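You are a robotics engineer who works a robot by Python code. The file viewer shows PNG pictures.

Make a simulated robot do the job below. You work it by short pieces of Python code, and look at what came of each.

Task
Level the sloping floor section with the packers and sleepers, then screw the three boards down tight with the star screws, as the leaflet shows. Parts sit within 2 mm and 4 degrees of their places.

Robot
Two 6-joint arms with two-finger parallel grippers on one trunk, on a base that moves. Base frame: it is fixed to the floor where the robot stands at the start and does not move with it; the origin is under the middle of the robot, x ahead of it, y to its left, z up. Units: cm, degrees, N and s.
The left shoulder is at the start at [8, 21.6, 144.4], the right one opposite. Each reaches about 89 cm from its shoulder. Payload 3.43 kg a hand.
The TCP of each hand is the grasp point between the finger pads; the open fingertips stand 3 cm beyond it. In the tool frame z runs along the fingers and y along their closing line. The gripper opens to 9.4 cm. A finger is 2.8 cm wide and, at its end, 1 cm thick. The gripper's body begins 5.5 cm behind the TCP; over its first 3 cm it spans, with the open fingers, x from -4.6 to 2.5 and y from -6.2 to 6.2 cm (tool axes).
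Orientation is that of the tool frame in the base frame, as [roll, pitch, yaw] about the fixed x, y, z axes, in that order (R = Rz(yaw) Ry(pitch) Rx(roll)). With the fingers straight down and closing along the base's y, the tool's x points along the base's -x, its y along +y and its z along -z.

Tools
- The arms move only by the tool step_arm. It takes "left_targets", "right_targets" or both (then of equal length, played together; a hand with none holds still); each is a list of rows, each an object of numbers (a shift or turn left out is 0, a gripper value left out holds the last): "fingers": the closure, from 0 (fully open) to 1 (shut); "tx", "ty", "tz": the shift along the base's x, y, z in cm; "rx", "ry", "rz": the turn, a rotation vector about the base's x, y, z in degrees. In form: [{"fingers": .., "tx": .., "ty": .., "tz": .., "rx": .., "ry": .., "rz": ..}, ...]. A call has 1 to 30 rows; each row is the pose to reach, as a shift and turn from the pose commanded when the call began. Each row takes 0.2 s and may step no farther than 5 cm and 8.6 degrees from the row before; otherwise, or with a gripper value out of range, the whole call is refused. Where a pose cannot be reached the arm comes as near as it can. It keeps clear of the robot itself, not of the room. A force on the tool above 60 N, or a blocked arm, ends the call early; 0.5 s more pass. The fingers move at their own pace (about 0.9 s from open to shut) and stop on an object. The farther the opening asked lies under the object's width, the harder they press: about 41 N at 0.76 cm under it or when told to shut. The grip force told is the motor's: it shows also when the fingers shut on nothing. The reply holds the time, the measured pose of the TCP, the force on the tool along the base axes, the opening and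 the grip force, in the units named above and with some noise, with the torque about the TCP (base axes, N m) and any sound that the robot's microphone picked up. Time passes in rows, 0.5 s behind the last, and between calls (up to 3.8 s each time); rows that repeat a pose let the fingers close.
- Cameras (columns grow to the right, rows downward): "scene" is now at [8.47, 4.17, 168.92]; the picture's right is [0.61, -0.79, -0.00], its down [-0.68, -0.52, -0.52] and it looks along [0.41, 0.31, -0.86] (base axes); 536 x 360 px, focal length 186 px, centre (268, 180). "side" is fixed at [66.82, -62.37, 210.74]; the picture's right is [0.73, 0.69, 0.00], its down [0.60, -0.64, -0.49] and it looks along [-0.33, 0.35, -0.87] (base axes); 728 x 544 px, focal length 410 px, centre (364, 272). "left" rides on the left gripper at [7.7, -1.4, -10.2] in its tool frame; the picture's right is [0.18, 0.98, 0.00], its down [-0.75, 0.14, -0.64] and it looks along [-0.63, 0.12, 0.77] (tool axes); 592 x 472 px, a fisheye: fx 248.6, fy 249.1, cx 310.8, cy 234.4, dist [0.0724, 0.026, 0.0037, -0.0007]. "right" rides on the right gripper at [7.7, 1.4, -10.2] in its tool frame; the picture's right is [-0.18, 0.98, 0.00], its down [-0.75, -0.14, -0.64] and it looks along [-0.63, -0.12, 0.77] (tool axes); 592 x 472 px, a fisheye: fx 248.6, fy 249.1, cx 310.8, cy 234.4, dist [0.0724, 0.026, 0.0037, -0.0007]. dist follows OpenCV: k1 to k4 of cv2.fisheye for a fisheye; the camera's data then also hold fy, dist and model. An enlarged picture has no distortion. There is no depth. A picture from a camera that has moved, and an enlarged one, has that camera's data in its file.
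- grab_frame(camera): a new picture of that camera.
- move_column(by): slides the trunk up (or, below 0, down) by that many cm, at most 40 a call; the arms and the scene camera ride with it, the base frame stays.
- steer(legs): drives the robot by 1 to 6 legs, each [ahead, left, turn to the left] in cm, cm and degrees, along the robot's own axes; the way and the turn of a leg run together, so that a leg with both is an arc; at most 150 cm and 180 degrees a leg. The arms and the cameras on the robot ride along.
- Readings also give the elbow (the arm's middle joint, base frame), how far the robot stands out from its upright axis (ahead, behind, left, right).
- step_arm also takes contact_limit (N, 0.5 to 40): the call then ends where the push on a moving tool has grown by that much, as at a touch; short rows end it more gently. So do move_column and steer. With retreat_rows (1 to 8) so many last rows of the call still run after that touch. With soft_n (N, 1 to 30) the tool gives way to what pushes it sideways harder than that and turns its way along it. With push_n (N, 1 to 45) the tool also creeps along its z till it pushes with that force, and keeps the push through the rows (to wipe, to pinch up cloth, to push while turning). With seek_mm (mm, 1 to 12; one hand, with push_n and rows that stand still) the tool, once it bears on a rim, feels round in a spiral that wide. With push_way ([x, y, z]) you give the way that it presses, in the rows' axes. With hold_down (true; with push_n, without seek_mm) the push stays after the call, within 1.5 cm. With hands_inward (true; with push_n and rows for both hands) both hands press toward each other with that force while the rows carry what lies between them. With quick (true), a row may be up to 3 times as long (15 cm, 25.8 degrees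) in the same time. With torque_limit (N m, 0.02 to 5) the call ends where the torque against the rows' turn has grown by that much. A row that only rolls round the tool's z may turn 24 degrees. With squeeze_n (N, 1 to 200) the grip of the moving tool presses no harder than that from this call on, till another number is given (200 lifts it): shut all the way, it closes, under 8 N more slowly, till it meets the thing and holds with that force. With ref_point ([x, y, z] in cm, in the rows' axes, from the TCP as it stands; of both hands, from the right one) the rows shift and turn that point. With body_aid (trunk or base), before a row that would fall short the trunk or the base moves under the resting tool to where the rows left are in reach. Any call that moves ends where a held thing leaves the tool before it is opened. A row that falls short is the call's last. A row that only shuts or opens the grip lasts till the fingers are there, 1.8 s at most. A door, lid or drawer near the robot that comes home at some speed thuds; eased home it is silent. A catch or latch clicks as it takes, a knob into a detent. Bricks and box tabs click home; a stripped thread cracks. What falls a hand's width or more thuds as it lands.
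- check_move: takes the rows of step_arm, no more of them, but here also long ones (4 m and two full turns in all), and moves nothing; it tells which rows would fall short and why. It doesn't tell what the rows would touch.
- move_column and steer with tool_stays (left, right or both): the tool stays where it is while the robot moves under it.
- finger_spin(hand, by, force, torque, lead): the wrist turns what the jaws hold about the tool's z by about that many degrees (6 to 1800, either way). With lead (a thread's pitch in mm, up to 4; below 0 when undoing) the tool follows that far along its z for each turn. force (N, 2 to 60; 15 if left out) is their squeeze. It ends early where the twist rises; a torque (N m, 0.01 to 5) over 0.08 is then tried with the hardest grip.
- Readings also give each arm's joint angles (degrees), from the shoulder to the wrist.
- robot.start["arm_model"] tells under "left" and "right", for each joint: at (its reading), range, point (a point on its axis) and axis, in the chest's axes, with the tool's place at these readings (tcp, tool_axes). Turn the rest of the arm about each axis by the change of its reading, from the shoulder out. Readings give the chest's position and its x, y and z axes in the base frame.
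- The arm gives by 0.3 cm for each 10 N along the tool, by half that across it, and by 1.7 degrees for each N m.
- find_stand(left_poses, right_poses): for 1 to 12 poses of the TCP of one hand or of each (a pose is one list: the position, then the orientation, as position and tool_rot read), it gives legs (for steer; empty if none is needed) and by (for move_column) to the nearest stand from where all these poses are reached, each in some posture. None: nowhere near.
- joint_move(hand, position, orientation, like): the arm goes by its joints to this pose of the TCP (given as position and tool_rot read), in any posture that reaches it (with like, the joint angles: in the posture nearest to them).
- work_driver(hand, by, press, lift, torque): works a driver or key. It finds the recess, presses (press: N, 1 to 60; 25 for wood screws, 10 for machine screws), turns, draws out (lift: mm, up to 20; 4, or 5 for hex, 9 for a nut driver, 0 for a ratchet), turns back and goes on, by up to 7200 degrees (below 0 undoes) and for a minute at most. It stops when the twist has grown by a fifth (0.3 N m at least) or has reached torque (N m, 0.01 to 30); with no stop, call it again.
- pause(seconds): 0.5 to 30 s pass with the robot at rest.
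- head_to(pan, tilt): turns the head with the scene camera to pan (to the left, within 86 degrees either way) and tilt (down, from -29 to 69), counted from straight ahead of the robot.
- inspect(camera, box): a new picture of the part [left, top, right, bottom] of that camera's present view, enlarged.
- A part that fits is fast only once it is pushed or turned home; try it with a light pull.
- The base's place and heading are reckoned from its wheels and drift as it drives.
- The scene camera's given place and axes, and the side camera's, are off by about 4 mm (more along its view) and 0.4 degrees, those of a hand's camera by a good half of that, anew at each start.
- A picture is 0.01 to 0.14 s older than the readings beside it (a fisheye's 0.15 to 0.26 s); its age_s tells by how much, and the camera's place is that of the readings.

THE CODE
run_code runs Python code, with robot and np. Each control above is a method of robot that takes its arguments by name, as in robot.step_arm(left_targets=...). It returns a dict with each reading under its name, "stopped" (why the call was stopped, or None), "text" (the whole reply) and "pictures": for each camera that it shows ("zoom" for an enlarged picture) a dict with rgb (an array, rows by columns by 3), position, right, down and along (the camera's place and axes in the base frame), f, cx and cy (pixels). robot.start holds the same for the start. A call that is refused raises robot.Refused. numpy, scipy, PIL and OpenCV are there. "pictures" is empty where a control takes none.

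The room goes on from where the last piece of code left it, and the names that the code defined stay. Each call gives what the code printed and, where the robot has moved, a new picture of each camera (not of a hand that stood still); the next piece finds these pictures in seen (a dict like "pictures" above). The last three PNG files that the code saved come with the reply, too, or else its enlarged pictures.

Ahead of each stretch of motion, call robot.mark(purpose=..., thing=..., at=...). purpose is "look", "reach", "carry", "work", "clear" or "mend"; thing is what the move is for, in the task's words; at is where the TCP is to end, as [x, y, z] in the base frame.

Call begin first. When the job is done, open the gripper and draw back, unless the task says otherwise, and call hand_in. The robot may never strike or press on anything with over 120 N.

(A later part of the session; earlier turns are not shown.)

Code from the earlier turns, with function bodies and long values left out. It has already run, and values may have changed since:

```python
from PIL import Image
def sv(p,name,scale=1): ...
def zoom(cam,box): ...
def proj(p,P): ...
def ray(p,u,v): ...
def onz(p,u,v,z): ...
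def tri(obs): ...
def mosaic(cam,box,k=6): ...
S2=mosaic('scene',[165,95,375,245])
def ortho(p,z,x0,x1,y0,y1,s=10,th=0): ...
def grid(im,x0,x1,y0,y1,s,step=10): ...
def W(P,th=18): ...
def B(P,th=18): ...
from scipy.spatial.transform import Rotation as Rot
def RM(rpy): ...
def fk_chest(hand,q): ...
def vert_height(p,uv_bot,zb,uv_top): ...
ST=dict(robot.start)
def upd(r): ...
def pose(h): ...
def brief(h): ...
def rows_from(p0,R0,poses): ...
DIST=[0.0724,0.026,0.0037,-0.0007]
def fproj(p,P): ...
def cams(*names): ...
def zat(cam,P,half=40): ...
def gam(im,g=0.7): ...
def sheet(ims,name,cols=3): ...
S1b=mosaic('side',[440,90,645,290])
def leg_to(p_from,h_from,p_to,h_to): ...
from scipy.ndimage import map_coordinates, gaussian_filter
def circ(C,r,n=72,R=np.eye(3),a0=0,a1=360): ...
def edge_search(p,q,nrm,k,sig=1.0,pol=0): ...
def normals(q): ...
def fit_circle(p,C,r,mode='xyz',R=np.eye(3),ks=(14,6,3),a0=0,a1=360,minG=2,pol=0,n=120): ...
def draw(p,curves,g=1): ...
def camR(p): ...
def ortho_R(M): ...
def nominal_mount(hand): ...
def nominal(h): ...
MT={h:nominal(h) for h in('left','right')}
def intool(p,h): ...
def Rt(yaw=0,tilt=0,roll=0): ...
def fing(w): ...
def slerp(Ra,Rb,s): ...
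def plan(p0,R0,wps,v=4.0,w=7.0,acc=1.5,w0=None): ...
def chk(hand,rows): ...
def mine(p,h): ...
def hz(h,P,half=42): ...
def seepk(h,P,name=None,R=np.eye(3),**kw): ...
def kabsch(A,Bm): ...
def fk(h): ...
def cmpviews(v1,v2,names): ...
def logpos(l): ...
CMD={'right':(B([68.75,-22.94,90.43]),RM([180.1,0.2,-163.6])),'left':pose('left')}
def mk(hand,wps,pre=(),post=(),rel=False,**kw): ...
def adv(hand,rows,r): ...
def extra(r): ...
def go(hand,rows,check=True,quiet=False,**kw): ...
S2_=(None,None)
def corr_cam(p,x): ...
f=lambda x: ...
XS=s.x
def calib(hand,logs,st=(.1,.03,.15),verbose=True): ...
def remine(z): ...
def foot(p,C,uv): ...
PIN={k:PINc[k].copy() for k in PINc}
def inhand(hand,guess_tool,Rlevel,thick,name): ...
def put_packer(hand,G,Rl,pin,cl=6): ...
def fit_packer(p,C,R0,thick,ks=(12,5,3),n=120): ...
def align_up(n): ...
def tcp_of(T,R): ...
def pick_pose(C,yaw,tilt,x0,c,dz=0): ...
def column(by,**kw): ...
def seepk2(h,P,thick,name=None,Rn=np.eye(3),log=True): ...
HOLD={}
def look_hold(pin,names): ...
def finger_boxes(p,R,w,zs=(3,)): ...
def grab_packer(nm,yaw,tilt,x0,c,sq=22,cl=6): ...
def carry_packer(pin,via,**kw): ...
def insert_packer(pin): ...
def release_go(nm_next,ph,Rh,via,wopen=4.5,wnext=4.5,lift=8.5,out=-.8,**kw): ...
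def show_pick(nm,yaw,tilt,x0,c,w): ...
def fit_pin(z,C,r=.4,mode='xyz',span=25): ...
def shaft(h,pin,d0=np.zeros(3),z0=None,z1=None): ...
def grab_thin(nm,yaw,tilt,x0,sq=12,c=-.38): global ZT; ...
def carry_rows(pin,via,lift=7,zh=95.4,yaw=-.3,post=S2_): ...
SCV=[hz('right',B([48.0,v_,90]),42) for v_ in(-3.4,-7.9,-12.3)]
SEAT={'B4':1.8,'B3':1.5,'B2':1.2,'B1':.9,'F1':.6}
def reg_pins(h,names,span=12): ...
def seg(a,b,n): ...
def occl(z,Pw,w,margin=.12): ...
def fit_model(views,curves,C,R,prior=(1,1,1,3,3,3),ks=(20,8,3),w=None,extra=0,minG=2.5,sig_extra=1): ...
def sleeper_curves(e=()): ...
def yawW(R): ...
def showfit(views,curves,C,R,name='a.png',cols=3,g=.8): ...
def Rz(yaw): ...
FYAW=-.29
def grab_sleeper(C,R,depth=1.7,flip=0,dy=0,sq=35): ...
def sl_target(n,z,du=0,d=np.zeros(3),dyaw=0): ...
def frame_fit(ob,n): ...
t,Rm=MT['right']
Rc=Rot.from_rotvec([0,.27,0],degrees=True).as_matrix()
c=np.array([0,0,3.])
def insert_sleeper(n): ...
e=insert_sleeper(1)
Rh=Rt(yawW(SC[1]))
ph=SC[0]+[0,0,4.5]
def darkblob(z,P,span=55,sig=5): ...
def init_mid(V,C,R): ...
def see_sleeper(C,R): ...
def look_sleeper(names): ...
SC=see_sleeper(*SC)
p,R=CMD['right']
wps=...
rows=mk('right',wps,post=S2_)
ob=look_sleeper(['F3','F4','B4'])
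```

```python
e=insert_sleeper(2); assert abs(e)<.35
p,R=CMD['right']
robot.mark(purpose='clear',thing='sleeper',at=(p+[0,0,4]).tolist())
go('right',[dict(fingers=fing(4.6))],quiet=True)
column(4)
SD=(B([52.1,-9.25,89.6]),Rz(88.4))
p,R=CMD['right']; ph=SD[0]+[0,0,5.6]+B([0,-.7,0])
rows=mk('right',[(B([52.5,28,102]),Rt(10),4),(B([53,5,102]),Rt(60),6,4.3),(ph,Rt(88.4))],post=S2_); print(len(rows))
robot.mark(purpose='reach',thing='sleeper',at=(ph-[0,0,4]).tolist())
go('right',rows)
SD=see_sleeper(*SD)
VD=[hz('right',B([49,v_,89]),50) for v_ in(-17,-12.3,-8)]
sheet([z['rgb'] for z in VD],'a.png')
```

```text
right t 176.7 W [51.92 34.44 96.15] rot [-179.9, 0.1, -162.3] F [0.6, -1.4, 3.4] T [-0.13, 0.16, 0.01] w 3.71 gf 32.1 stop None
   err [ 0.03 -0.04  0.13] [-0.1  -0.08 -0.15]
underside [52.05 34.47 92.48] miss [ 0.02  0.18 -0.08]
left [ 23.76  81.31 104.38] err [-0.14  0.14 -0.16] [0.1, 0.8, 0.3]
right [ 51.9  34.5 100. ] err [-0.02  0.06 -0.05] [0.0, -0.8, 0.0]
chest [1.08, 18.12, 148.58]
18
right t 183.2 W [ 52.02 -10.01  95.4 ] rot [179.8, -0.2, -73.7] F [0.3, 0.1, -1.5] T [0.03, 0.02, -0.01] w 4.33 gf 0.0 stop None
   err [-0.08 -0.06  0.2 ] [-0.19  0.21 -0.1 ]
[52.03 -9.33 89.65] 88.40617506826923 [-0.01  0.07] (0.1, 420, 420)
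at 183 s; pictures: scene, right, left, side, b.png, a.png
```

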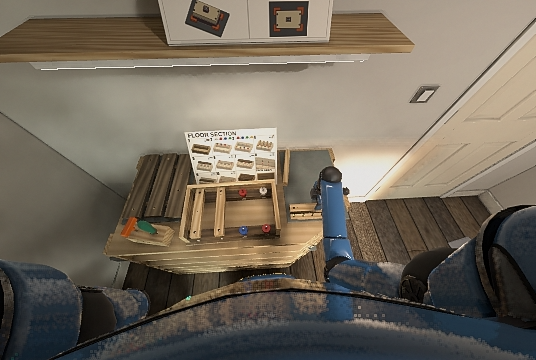

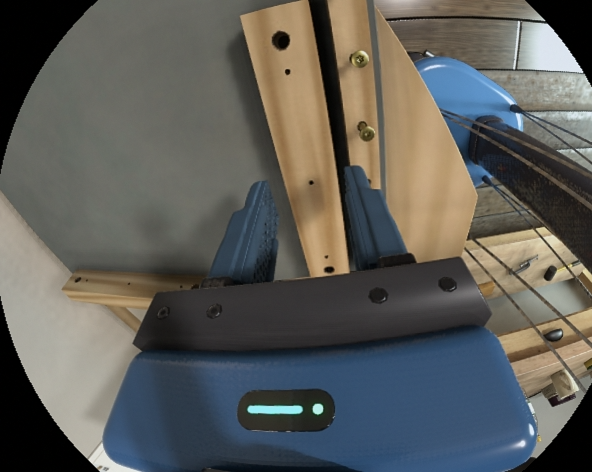

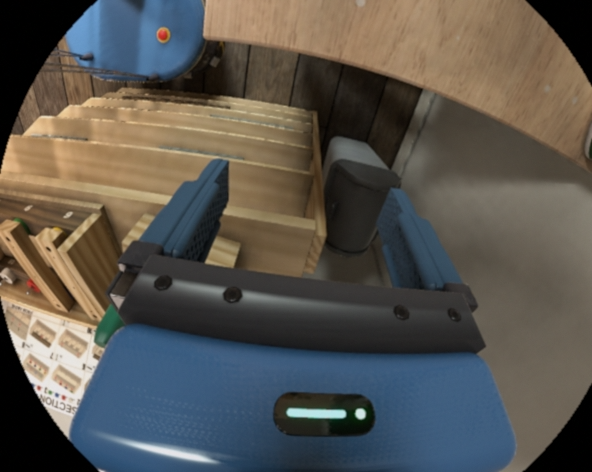

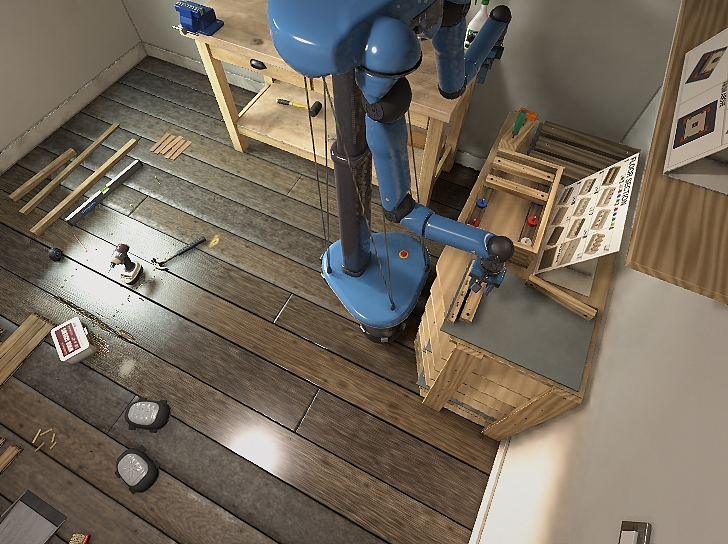

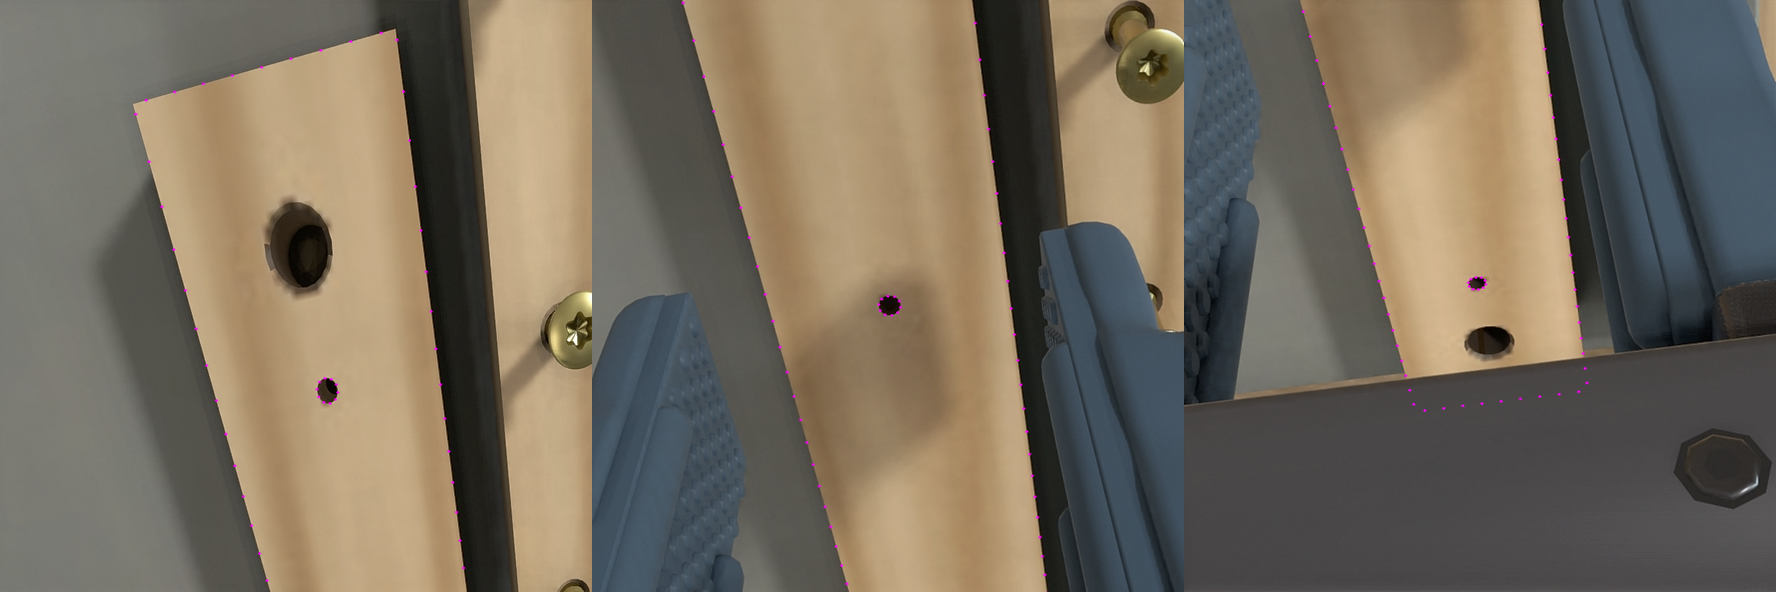

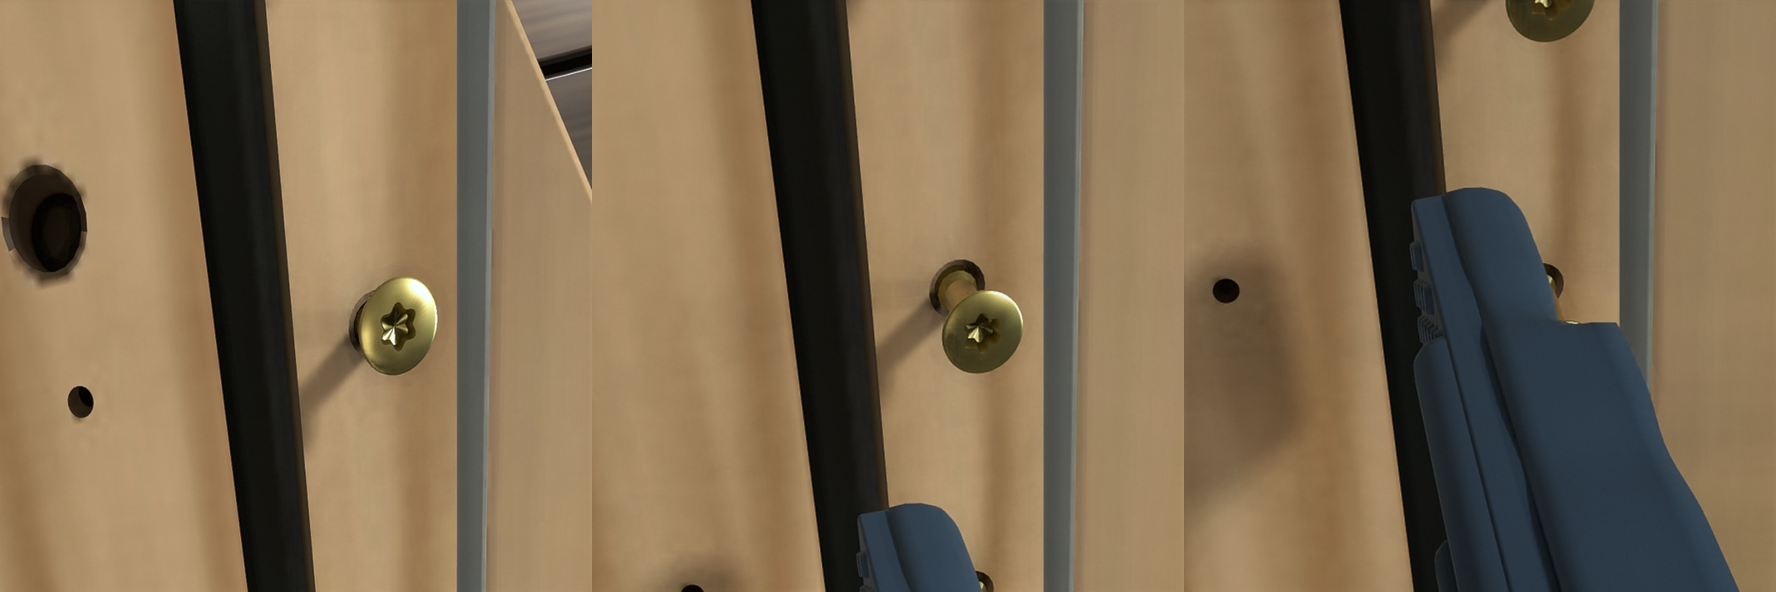

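```python
for z in SCV: remine(z)
for nm,a,b in [('s4 head',(1480-1184,435),(1,(982-592,332))),('s5 head',(1318-1184,476),(0,(397,327))),('s4 hole',(1556-1184,448),(1,(957-592,287)))]:
    X,e=tri([(SCV[2],*a),(VD[b[0]],*b[1])]); print(nm,W(X),np.round(e,2),'in sleeper',SD[1].T@(X-SD[0]))
    if 'head' in nm: print('  r',fit_circle(VD[b[0]],X,.5,'xyr',ks=(5,3,2),n=60)[1:])
    else: print('  r',fit_circle(VD[b[0]],X,.37,'xyr',ks=(5,3,2),n=60)[1:]); zstrip=X[2]
for uv in [(848-592,2),(887-592,500),(1043-592,2),(1036-592,588)]: print(SD[1].T@(onz(VD[1],*uv,zstrip)-SD[0]))
```

```text
s4 head [ 47.87 -12.43  90.45] [0.02 0.02] in sleeper [-3.22  4.08  0.8 ]
  r (np.float64(0.4745361005076963), (0.12, 49))
s5 head [ 47.73 -16.86  90.41] [0. 0.] in sleeper [-7.65  4.09  0.76]
  r (np.float64(0.4771208555098889), (0.19, 46))
s4 hole [ 47.85 -12.45  88.64] [0.02 0.02] in sleeper [-3.23  4.09 -1.01]
  r (np.float64(0.35900964722047246), (0.1, 48))
[-6.55  3.02 -1.01]
[-0.48  2.97 -1.01]
[-6.14  5.21 -1.01]
[ 1.36  5.1  -1.  ]
at 183 s; pictures: none, as the robot has not moved
```

```python
grab_sleeper(SD[0],SD[1],depth=.95)
p,R=CMD['right']; print(HOLD['G'])
wps=[(p+[0,0,5.5],R,3),(B([53,-4,102.4]),Rt(62),5),(B([52.5,10,102.6]),Rt(12),6),(*sl_target(3,97.7,-1.3),2),(*sl_target(3,95.6,-1.0),.8),sl_target(3,95.3,-.1)]
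rows=mk('right',wps,post=S2_); print(len(rows))
robot.mark(purpose='carry',thing='sleeper',at=sl_target(3,92.5)[0].tolist())
go('right',rows)
ob=look_sleeper(['F4'])
def seated_sleeper(n,d0=np.zeros(3)):
    c=np.r_[((PIN['F%d'%n]+PIN['B%d'%n])/2)[:2],95.0]; R=Rz(FYAW)
    V=[hz('right',c+R@[x,0,0],55) for x in(-7.6,0,7.6)]; C=init_mid(V,c+d0,R)
    C,R,e,q=fit_model(V,sleeper_curves,C,R,prior=(1,1,.3,.3,.5,1),w=ST['right_grip_width'],ks=(16,8,3)); print('   seated',n,W(C-c),'yaw',round(yawW(R),2),np.degrees(W(R[:,2])[:2]),q)
    showfit(V,sleeper_curves,C,R,'b.png')
    return [(c+Rz(FYAW)@[x,0,0],C+R@[x,0,0],V[1]['position'],.04,.004) for x in(-7.6,7.6)]
ob+=seated_sleeper(2); frame_fit(ob,3)
```

```text
right t 185.2 W [52.17 -9.22 91.59] rot [-179.6, 0.2, -73.7] F [0.3, 0.1, 0.3] T [0.0, -0.01, 0.01] w 4.33 gf 0.1 stop None
   err [0.07 0.05 0.09] [-0.01 -0.2  -0.21]
right t 186.0 W [52.17 -9.2  91.6 ] rot [-179.9, 0.3, -73.2] F [0.1, -0.3, 0.6] T [-0.08, -0.04, -0.05] w 3.74 gf 31.6 stop None
   err [0.06 0.07 0.1 ] [0.1  0.1  0.29]
[0.14 0.03 1.95]
21
right t 190.4 W [52.09 24.26 99.83] rot [-179.7, -0.1, -162.1] F [-0.5, 0.4, -0.5] T [0.01, 0.03, 0.02] w 3.74 gf 31.7 stop None
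   err [ 0.1  -0.03  0.08] [-0.3   0.1   0.19]
sleeper [51.99 24.28 97.79] yaw -0.44 up [0.5 0.3] (0.13, 176, 177) tool [0.09 0.03 2.04]
   packer F4 [0.07 0.13 0.03] [-0.09  0.24] (0.08, 149)
   pin F4 [ 0.01  0.02 -0.06] (0.1, 59)
   seated 2 [ 0.04  0.15 -0.05] yaw -0.35 [-0.05  0.06] (0.13, 387, 387)
frame shift [0.03 0.11 0.01] rot [-0.08  0.06  0.03] res 0.6
to go [-0.03  0.15  0.02] [ 0.3  -0.5   0.18]
at 190 s; pictures: scene, right, side, a.png, b.png
```

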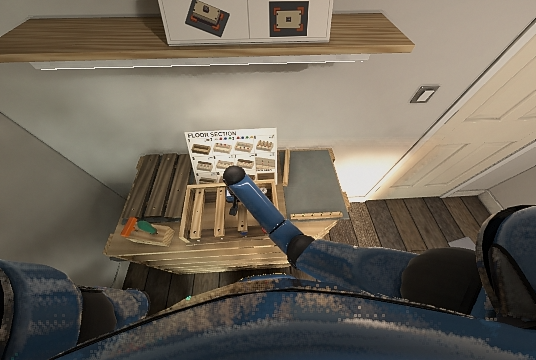

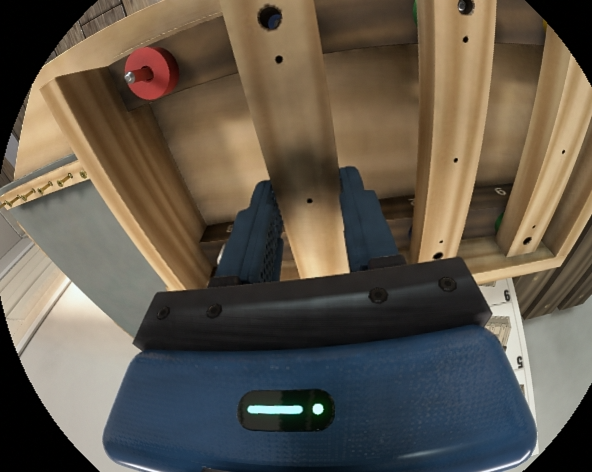

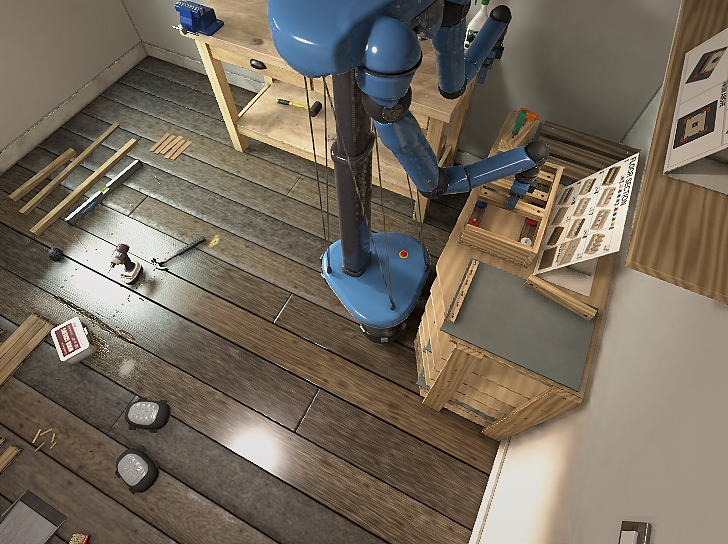

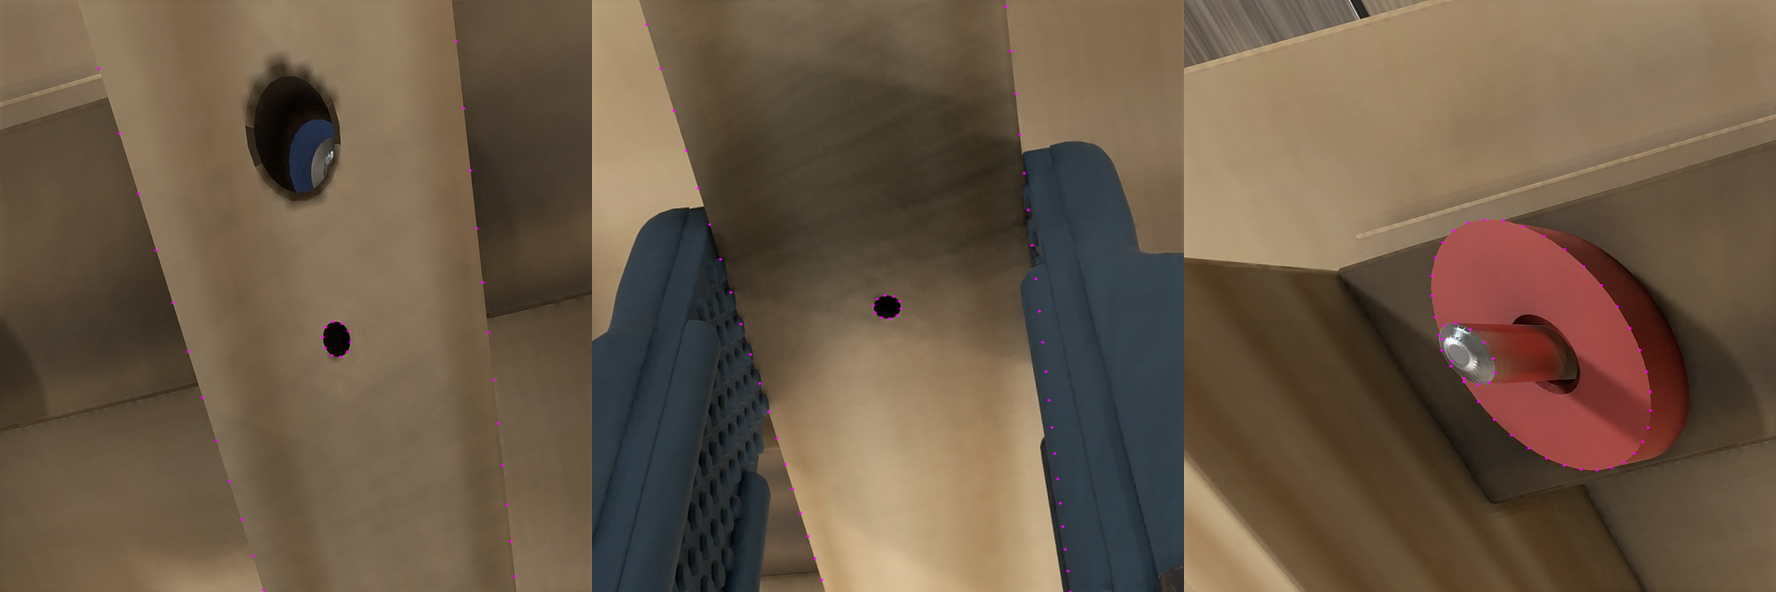

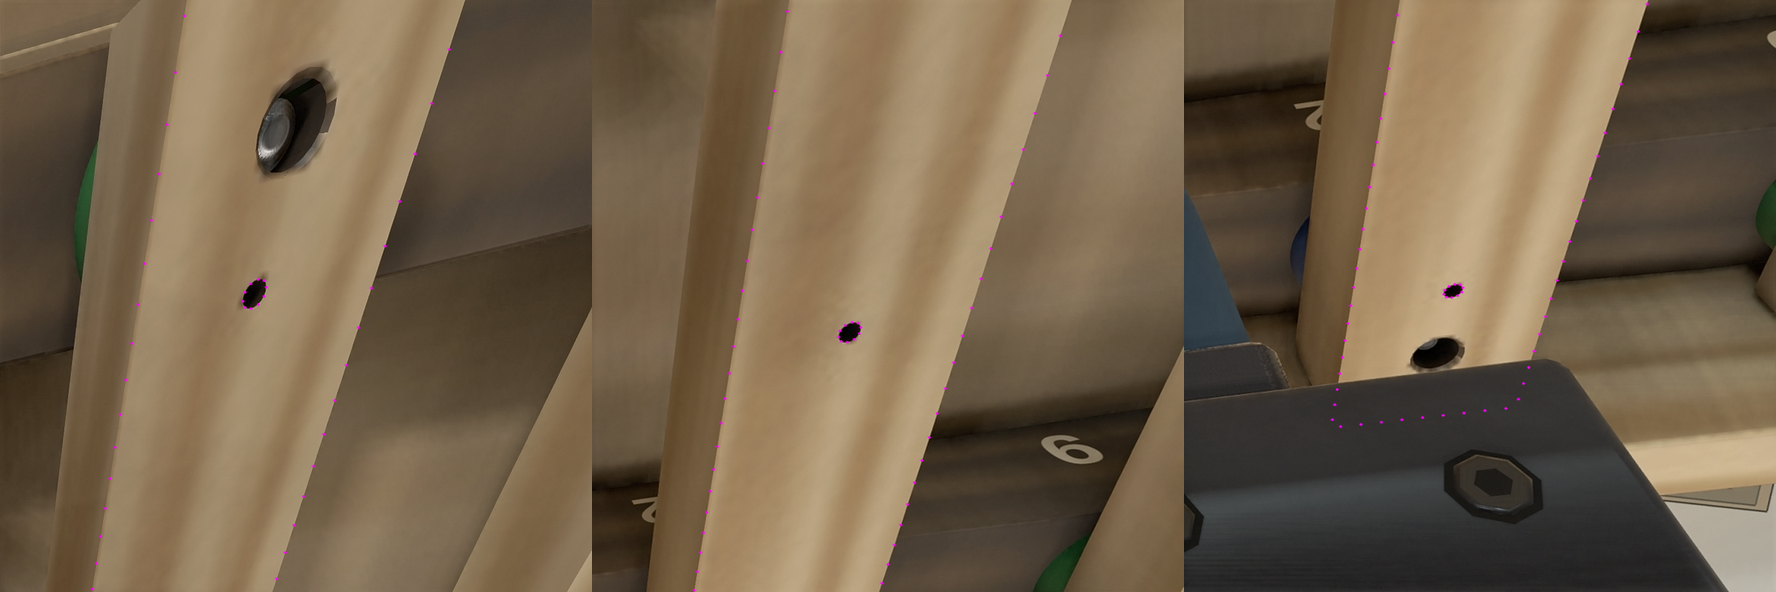

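```python
e=insert_sleeper(3); assert abs(e)<.35
cams('side'); SA=mosaic('side',[510,265,610,335]); sv(SA,'a.png',1.5)
```

```text
right t 192.1 W [52.   24.3  97.03] rot [179.8, 0.5, -162.0] F [0.5, 0.5, 2.1] T [-0.1, 0.04, -0.01] w 3.74 gf 31.9 stop None
   err [ 0.05 -0.14  0.3 ] [-0.1   0.    0.11]
underside [51.93 24.34 92.48] miss [-0.05 -0.1  -0.02]
at 192 s; pictures: scene, right, side, a.png
```

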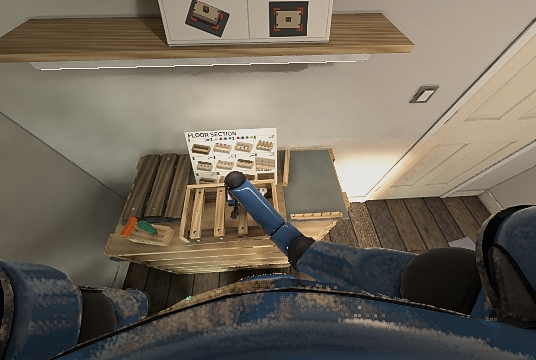

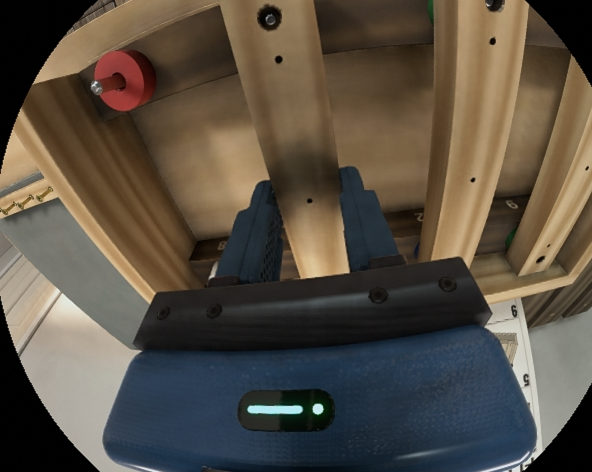

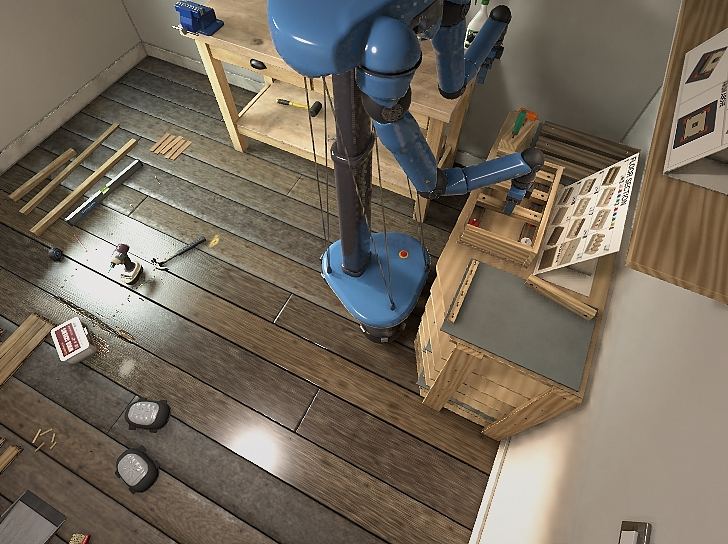

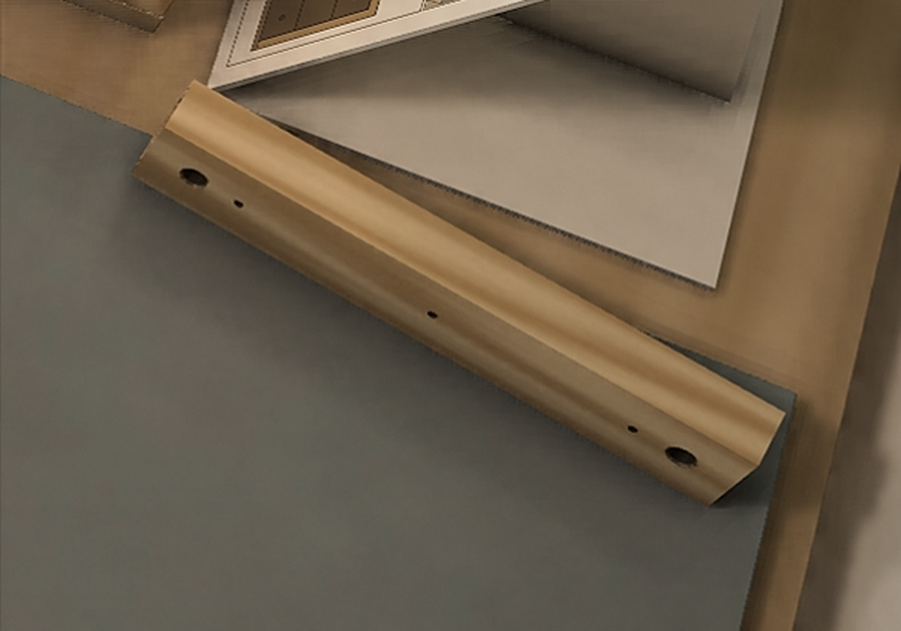

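```python
SAc=corr_cam(SA,XS)
Q=np.array([W(onz(SAc,u/1.5,v/1.5,90.88)) for u,v in [(195,80),(165,128),(784,413),(757,464)]]); print(Q)
cA=Q.mean(0); dA=(Q[2]+Q[3]-Q[0]-Q[1]); yA=np.degrees(np.arctan2(dA[1],dA[0])); print(cA,yA)
print('leaflet foot',W(onz(SAc,211/1.5,90/1.5,86.4)),W(onz(SAc,716/1.5,289/1.5,86.4)))
def fray(u,v):
    x,y=(u-310.8)/248.6,(v-234.4)/249.1; td=np.hypot(x,y); th=td
    for _ in range(20): th=td/(1+DIST[0]*th**2+DIST[1]*th**4+DIST[2]*th**6+DIST[3]*th**8)
    return np.array([x/td*np.sin(th),y/td*np.sin(th),np.cos(th)])
t,Rm=MT['right']
for uv in [(158,293),(463,258),(135,347),(491,314),(104,440),(536,435)]:
    d=Rm@fray(*uv); print(uv,t+d*(2.5-t[0])/d[0])
X,e=tri([(corr_cam(S1b,XS),1077,969),(S2,876,94)]); print('leaflet top',W(X))
```

```text
[[66.45  3.73 90.88]
 [65.93  1.27 90.88]
 [88.45 -0.91 90.88]
 [87.92 -3.29 90.88]]
[77.19  0.2  90.88] -11.822790838364593
leaflet foot [67.95  6.67 86.4 ] [86.98  6.12 86.4 ]
(158, 293) [ 2.5  -4.61 -5.78]
(463, 258) [ 2.5   4.79 -5.82]
(135, 347) [ 2.5  -4.54 -7.74]
(491, 314) [ 2.5   4.72 -7.63]
(104, 440) [  2.5   -4.35 -10.23]
(536, 435) [  2.5    4.54 -10.23]
leaflet top [ 83.22   6.69 112.05]
at 192 s; pictures: none, as the robot has not moved
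```

```python
CA=B([77.19,.2,90.9]); RA=Rz(-11.8); Rh=Rt(-11.8,15); ph=tcp_of(CA+[0,0,1.8],Rh)
release_go('sleeper that rolled onto its side',ph,Rh,[(52.5,23.5,99,2,3),(62,3,99,12,6),(73,-.5,96,15,3)],wopen=4.5,wnext=3.6)
def side_curves(e=()):
    return [(seg([-11.2,s*1.25,0],[11.2,s*1.25,0],140),1) for s in(-1,1)]+[(seg([s*11.3,-1.1,0],[s*11.3,1.1,0],25),1) for s in(-1,1)]
V=[hz('right',CA+RA@[x,0,0],62) for x in(-9,-1,7.6)]
CA,RA,e,q=fit_model(V,side_curves,CA,RA,prior=(1,1,.2,.2,.3,3),w=ST['right_grip_width'],ks=(40,16,4)); print(W(CA),yawW(RA),q)
showfit(V,side_curves,CA,RA)
```

```text
16 rows
right t 197.5 W [76.59  0.5  95.32] rot [179.9, 14.7, -173.6] F [0.0, -1.0, 0.1] T [0.04, -0.01, 0.01] w 3.59 gf 0.1 stop None
   err [ 0.16  0.14 -0.28] [0.16 0.27 0.23]
[77.22  0.35 90.97] -11.703310588798873 (0.1, 306, 343)
at 198 s; pictures: scene, right, side, a.png
```

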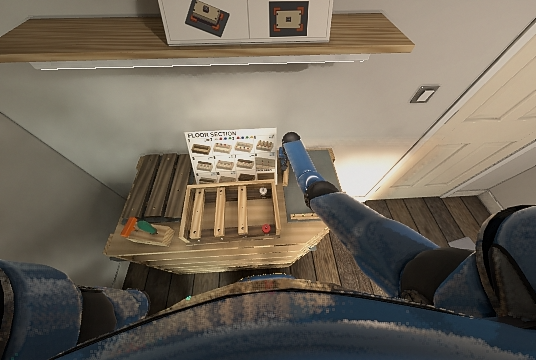

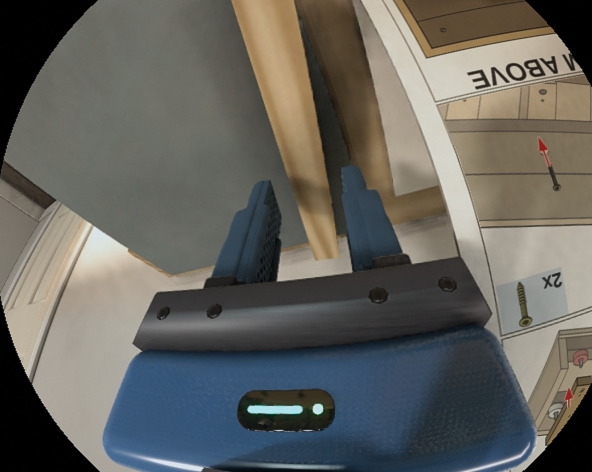

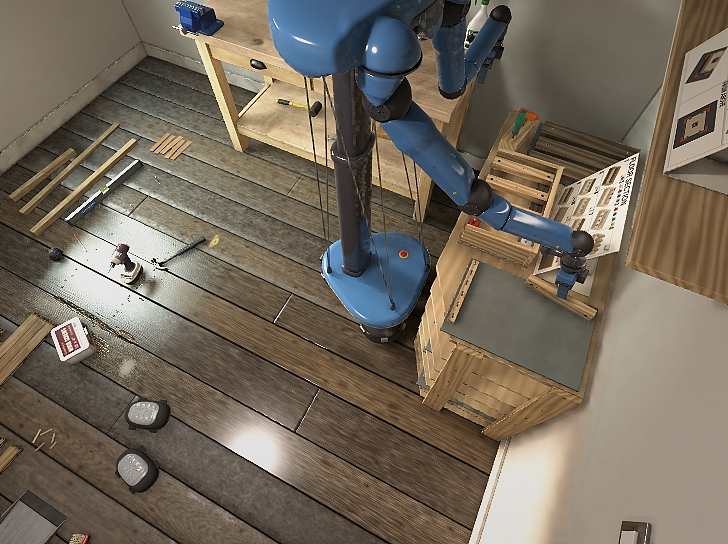

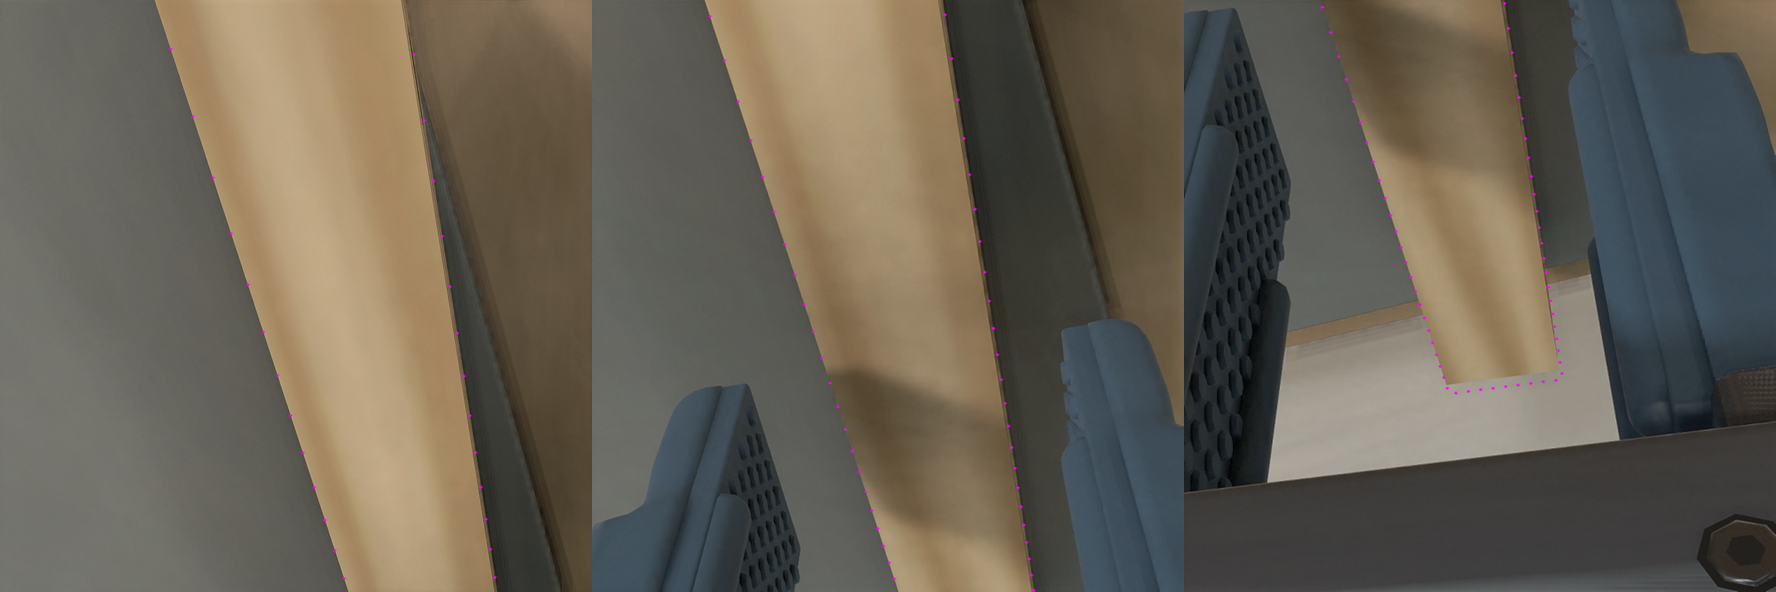

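```python
CA[2]=90.87; Rg=Rt(-11.7,15); pg=tcp_of(CA-[0,0,1.05],Rg)
robot.mark(purpose='mend',thing='sleeper that rolled onto its side',at=pg.tolist())
go('right',mk('right',[(pg,Rg)],v=1.0,acc=.5,rel=True),contact_limit=4); assert ST['stopped'] is None
go('right',[dict(fingers=1.0)],squeeze_n=30); assert 2.2<ST['right_grip_width']<2.6
p,R=pose('right'); piv=R.T@(CA+RA@[0,1.25,-3.8]-p); RoA=R.T@RA; print(piv)
def a_pose(P,roll,yaw=-1):
    Ro=Rz(yaw)@Rot.from_euler('x',-roll,degrees=True).as_matrix(); Rt_=Ro@RoA.T; return B(P)-Rt_@piv,Rt_
p,R=CMD['right']
wps=[(p+B([-.3,-.4,2.2]),R,1.5),(*a_pose([69,-10,90.2],15,-5),5),(*a_pose([63.5,-17.5,88.8],52),1),a_pose([63.5,-17.5,87.8],52)]
rows=mk('right',wps); print(len(rows),chk('right',mk('right',wps+[a_pose([63.5,-17.5,86.8],52)])))
pe,Re=a_pose([63.5,-17.5,87.1],52)
for nm,P in dict(tip=[1.4,2.6,3],step=[1.4,3.1,.4],body=[2.5,4.7,-5.5],cam=[9.5,3.5,-8.5],wrist=[0,0,-20.5]).items(): print(nm,W(pe+Re@P))
```

```text
right t 199.1 W [76.43  0.6  92.92] rot [179.7, 15.2, -174.2] F [0.4, 1.0, 0.0] T [0.01, 0.02, -0.02] w 3.59 gf 0.0 stop None
   err [ 0.13  0.23 -0.08] [ 0.4   0.02 -0.2 ]
right t 200.3 W [76.47  0.55 92.75] rot [179.8, 15.2, -174.2] F [-0.3, -0.7, -0.3] T [0.0, 0.0, -0.01] w 2.44 gf 27.4 stop None
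   err [ 0.17  0.17 -0.25] [ 0.3   0.04 -0.22]
[0.76 1.2  5.68]
12 every row is in reach
tip [ 62.23 -14.7   87.49]
step [ 61.59 -12.41  88.64]
body [59.07 -7.12 90.71]
cam [51.52 -6.87 92.25]
wrist [ 57.64   1.9  103.74]
at 200 s; pictures: scene, right, side
```

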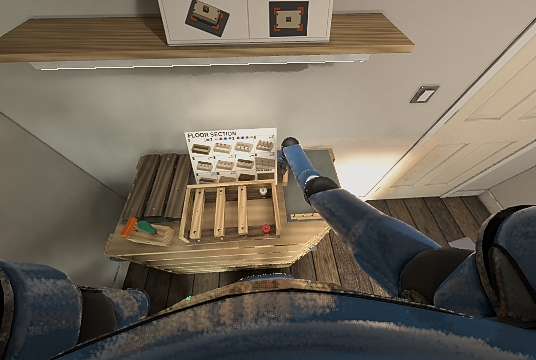

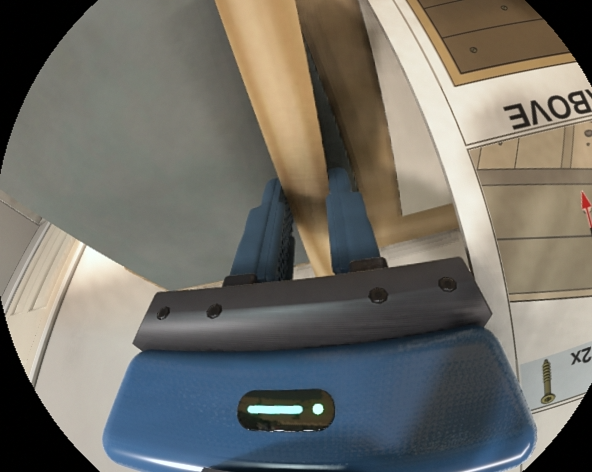

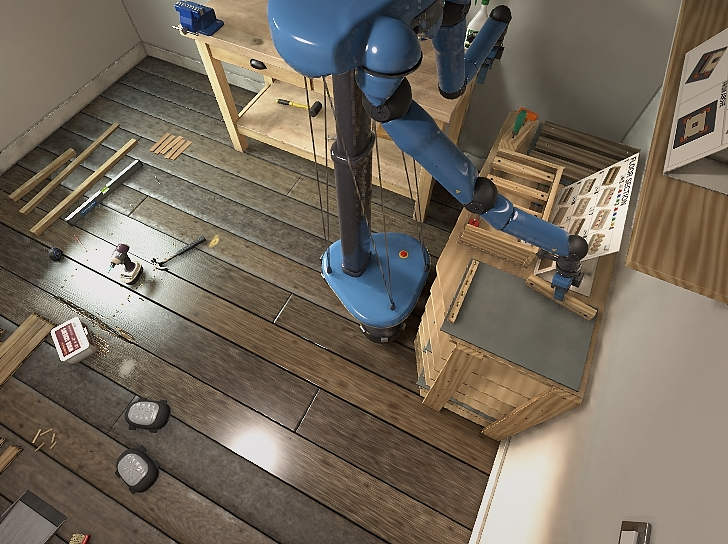

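```python
p,R=CMD['right']
wps=[(p+B([-.3,-.4,2.2]),R,1.5),(*a_pose([71,-10,90.2],15,-5),5),(*a_pose([66,-17.5,88.8],50),1),a_pose([66,-17.5,87.7],50)]
robot.mark(purpose='mend',thing='sleeper that rolled onto its side',at=a_pose([66,-17.5,87.1],50)[0].tolist())
go('right',mk('right',wps,v=3,w=6))
go('right',mk('right',[a_pose([66,-17.5,86.85],50)],v=.3,acc=.2,rel=True),contact_limit=2.5)
p,R=pose('right'); print('pivot',W(p+R@piv))
cams('side'); sv(mosaic('side',[480,280,600,370]),'a.png',1.3)
```

```text
right t 203.2 W [ 65.39 -13.61  92.11] rot [-129.3, 10.1, -151.5] F [0.4, -0.4, -1.4] T [0.04, 0.02, -0.01] w 2.44 gf 26.7 stop None
   err [ 0.11  0.3  -0.17] [ 0.18  0.08 -0.01]
right t 204.5 W [ 65.2  -14.09  91.67] rot [-129.3, 10.0, -151.5] F [0.5, -0.4, -0.1] T [0.04, -0.03, 0.01] w 2.44 gf 27.1 stop stopped in row 4 (right hand): the force on the tool changed by as much as was asked; the commanded pose now lies on the row's line, as far along as the tool got
   err [0. 0. 0.] [0. 0. 0.]
  | stopped in row 4 (right hand): the force on the tool changed by as much as was asked; the commanded pose now lies on the row's line, as far along as the tool got
pivot [ 65.9  -17.66  87.08]
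at 205 s; pictures: scene, right, side, a.png
```

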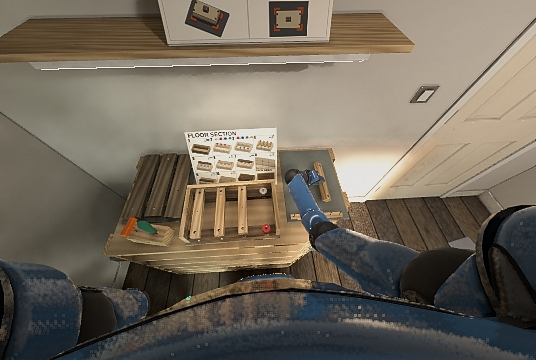

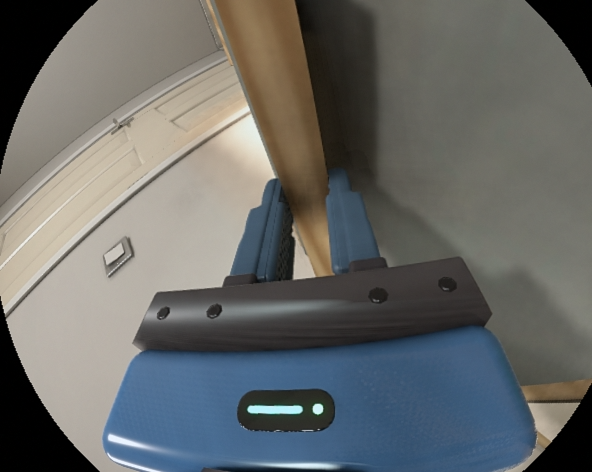

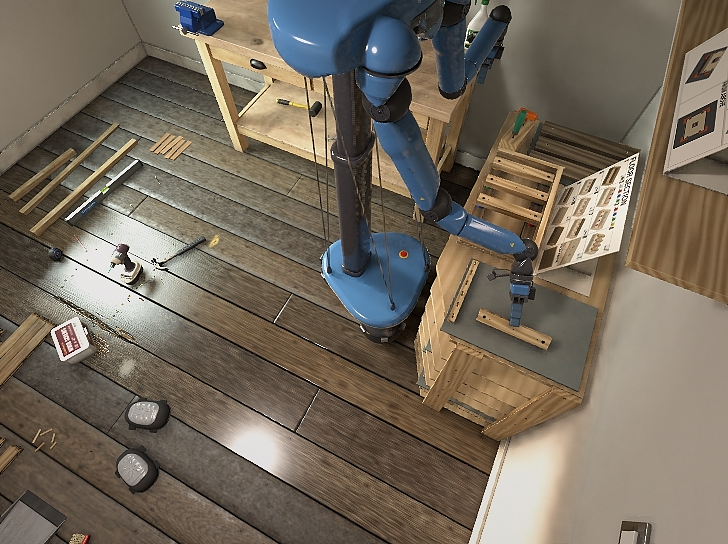

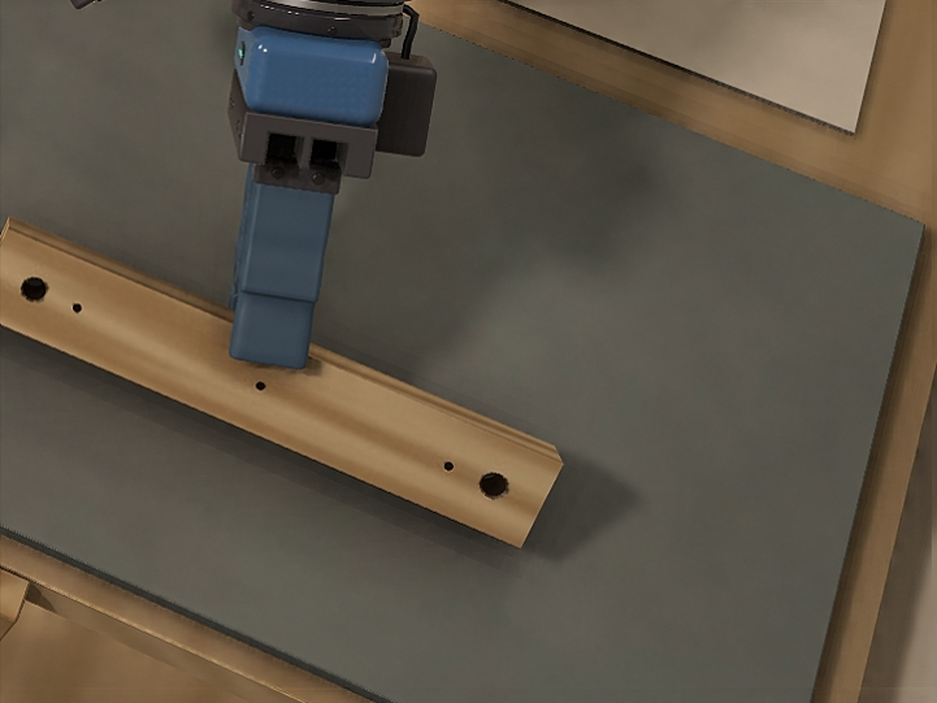

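```python
p,R=CMD['right']; dr=B([0,.82,.57])
robot.mark(purpose='mend',thing='sleeper that rolled onto its side',at=(p+dr*3).tolist())
go('right',[dict(fingers=fing(3.15))],quiet=True)
ps=[(p+dr*s,R,None) for s in(.25,.6,1.0,1.45,1.95,2.6)]
ph=B([65.9,-15.8,94.3])
ps+=plan(p+dr*2.6,R,[(p+dr*4+[0,0,1.2],R,1.5,4.9),(ph+[0,0,1.5],Rt(-1,3),1),(ph,Rt(-1))],v=3.5,w=7)
ps+=[(ps[-1][0],ps[-1][1],None)]*2
go('right',rows_from(p,R,ps))
cams('side'); sv(mosaic('side',[470,290,570,365]),'a.png',1.3)
```

```text
right t 209.2 W [ 65.91 -15.73  94.42] rot [-180.0, 0.3, -163.2] F [1.4, 0.2, 0.4] T [0.03, -0.02, -0.03] w 4.93 gf 0.0 stop None
   err [0.01 0.07 0.12] [-0.01 -0.3  -0.2 ]
at 209 s; pictures: scene, right, side, a.png
```

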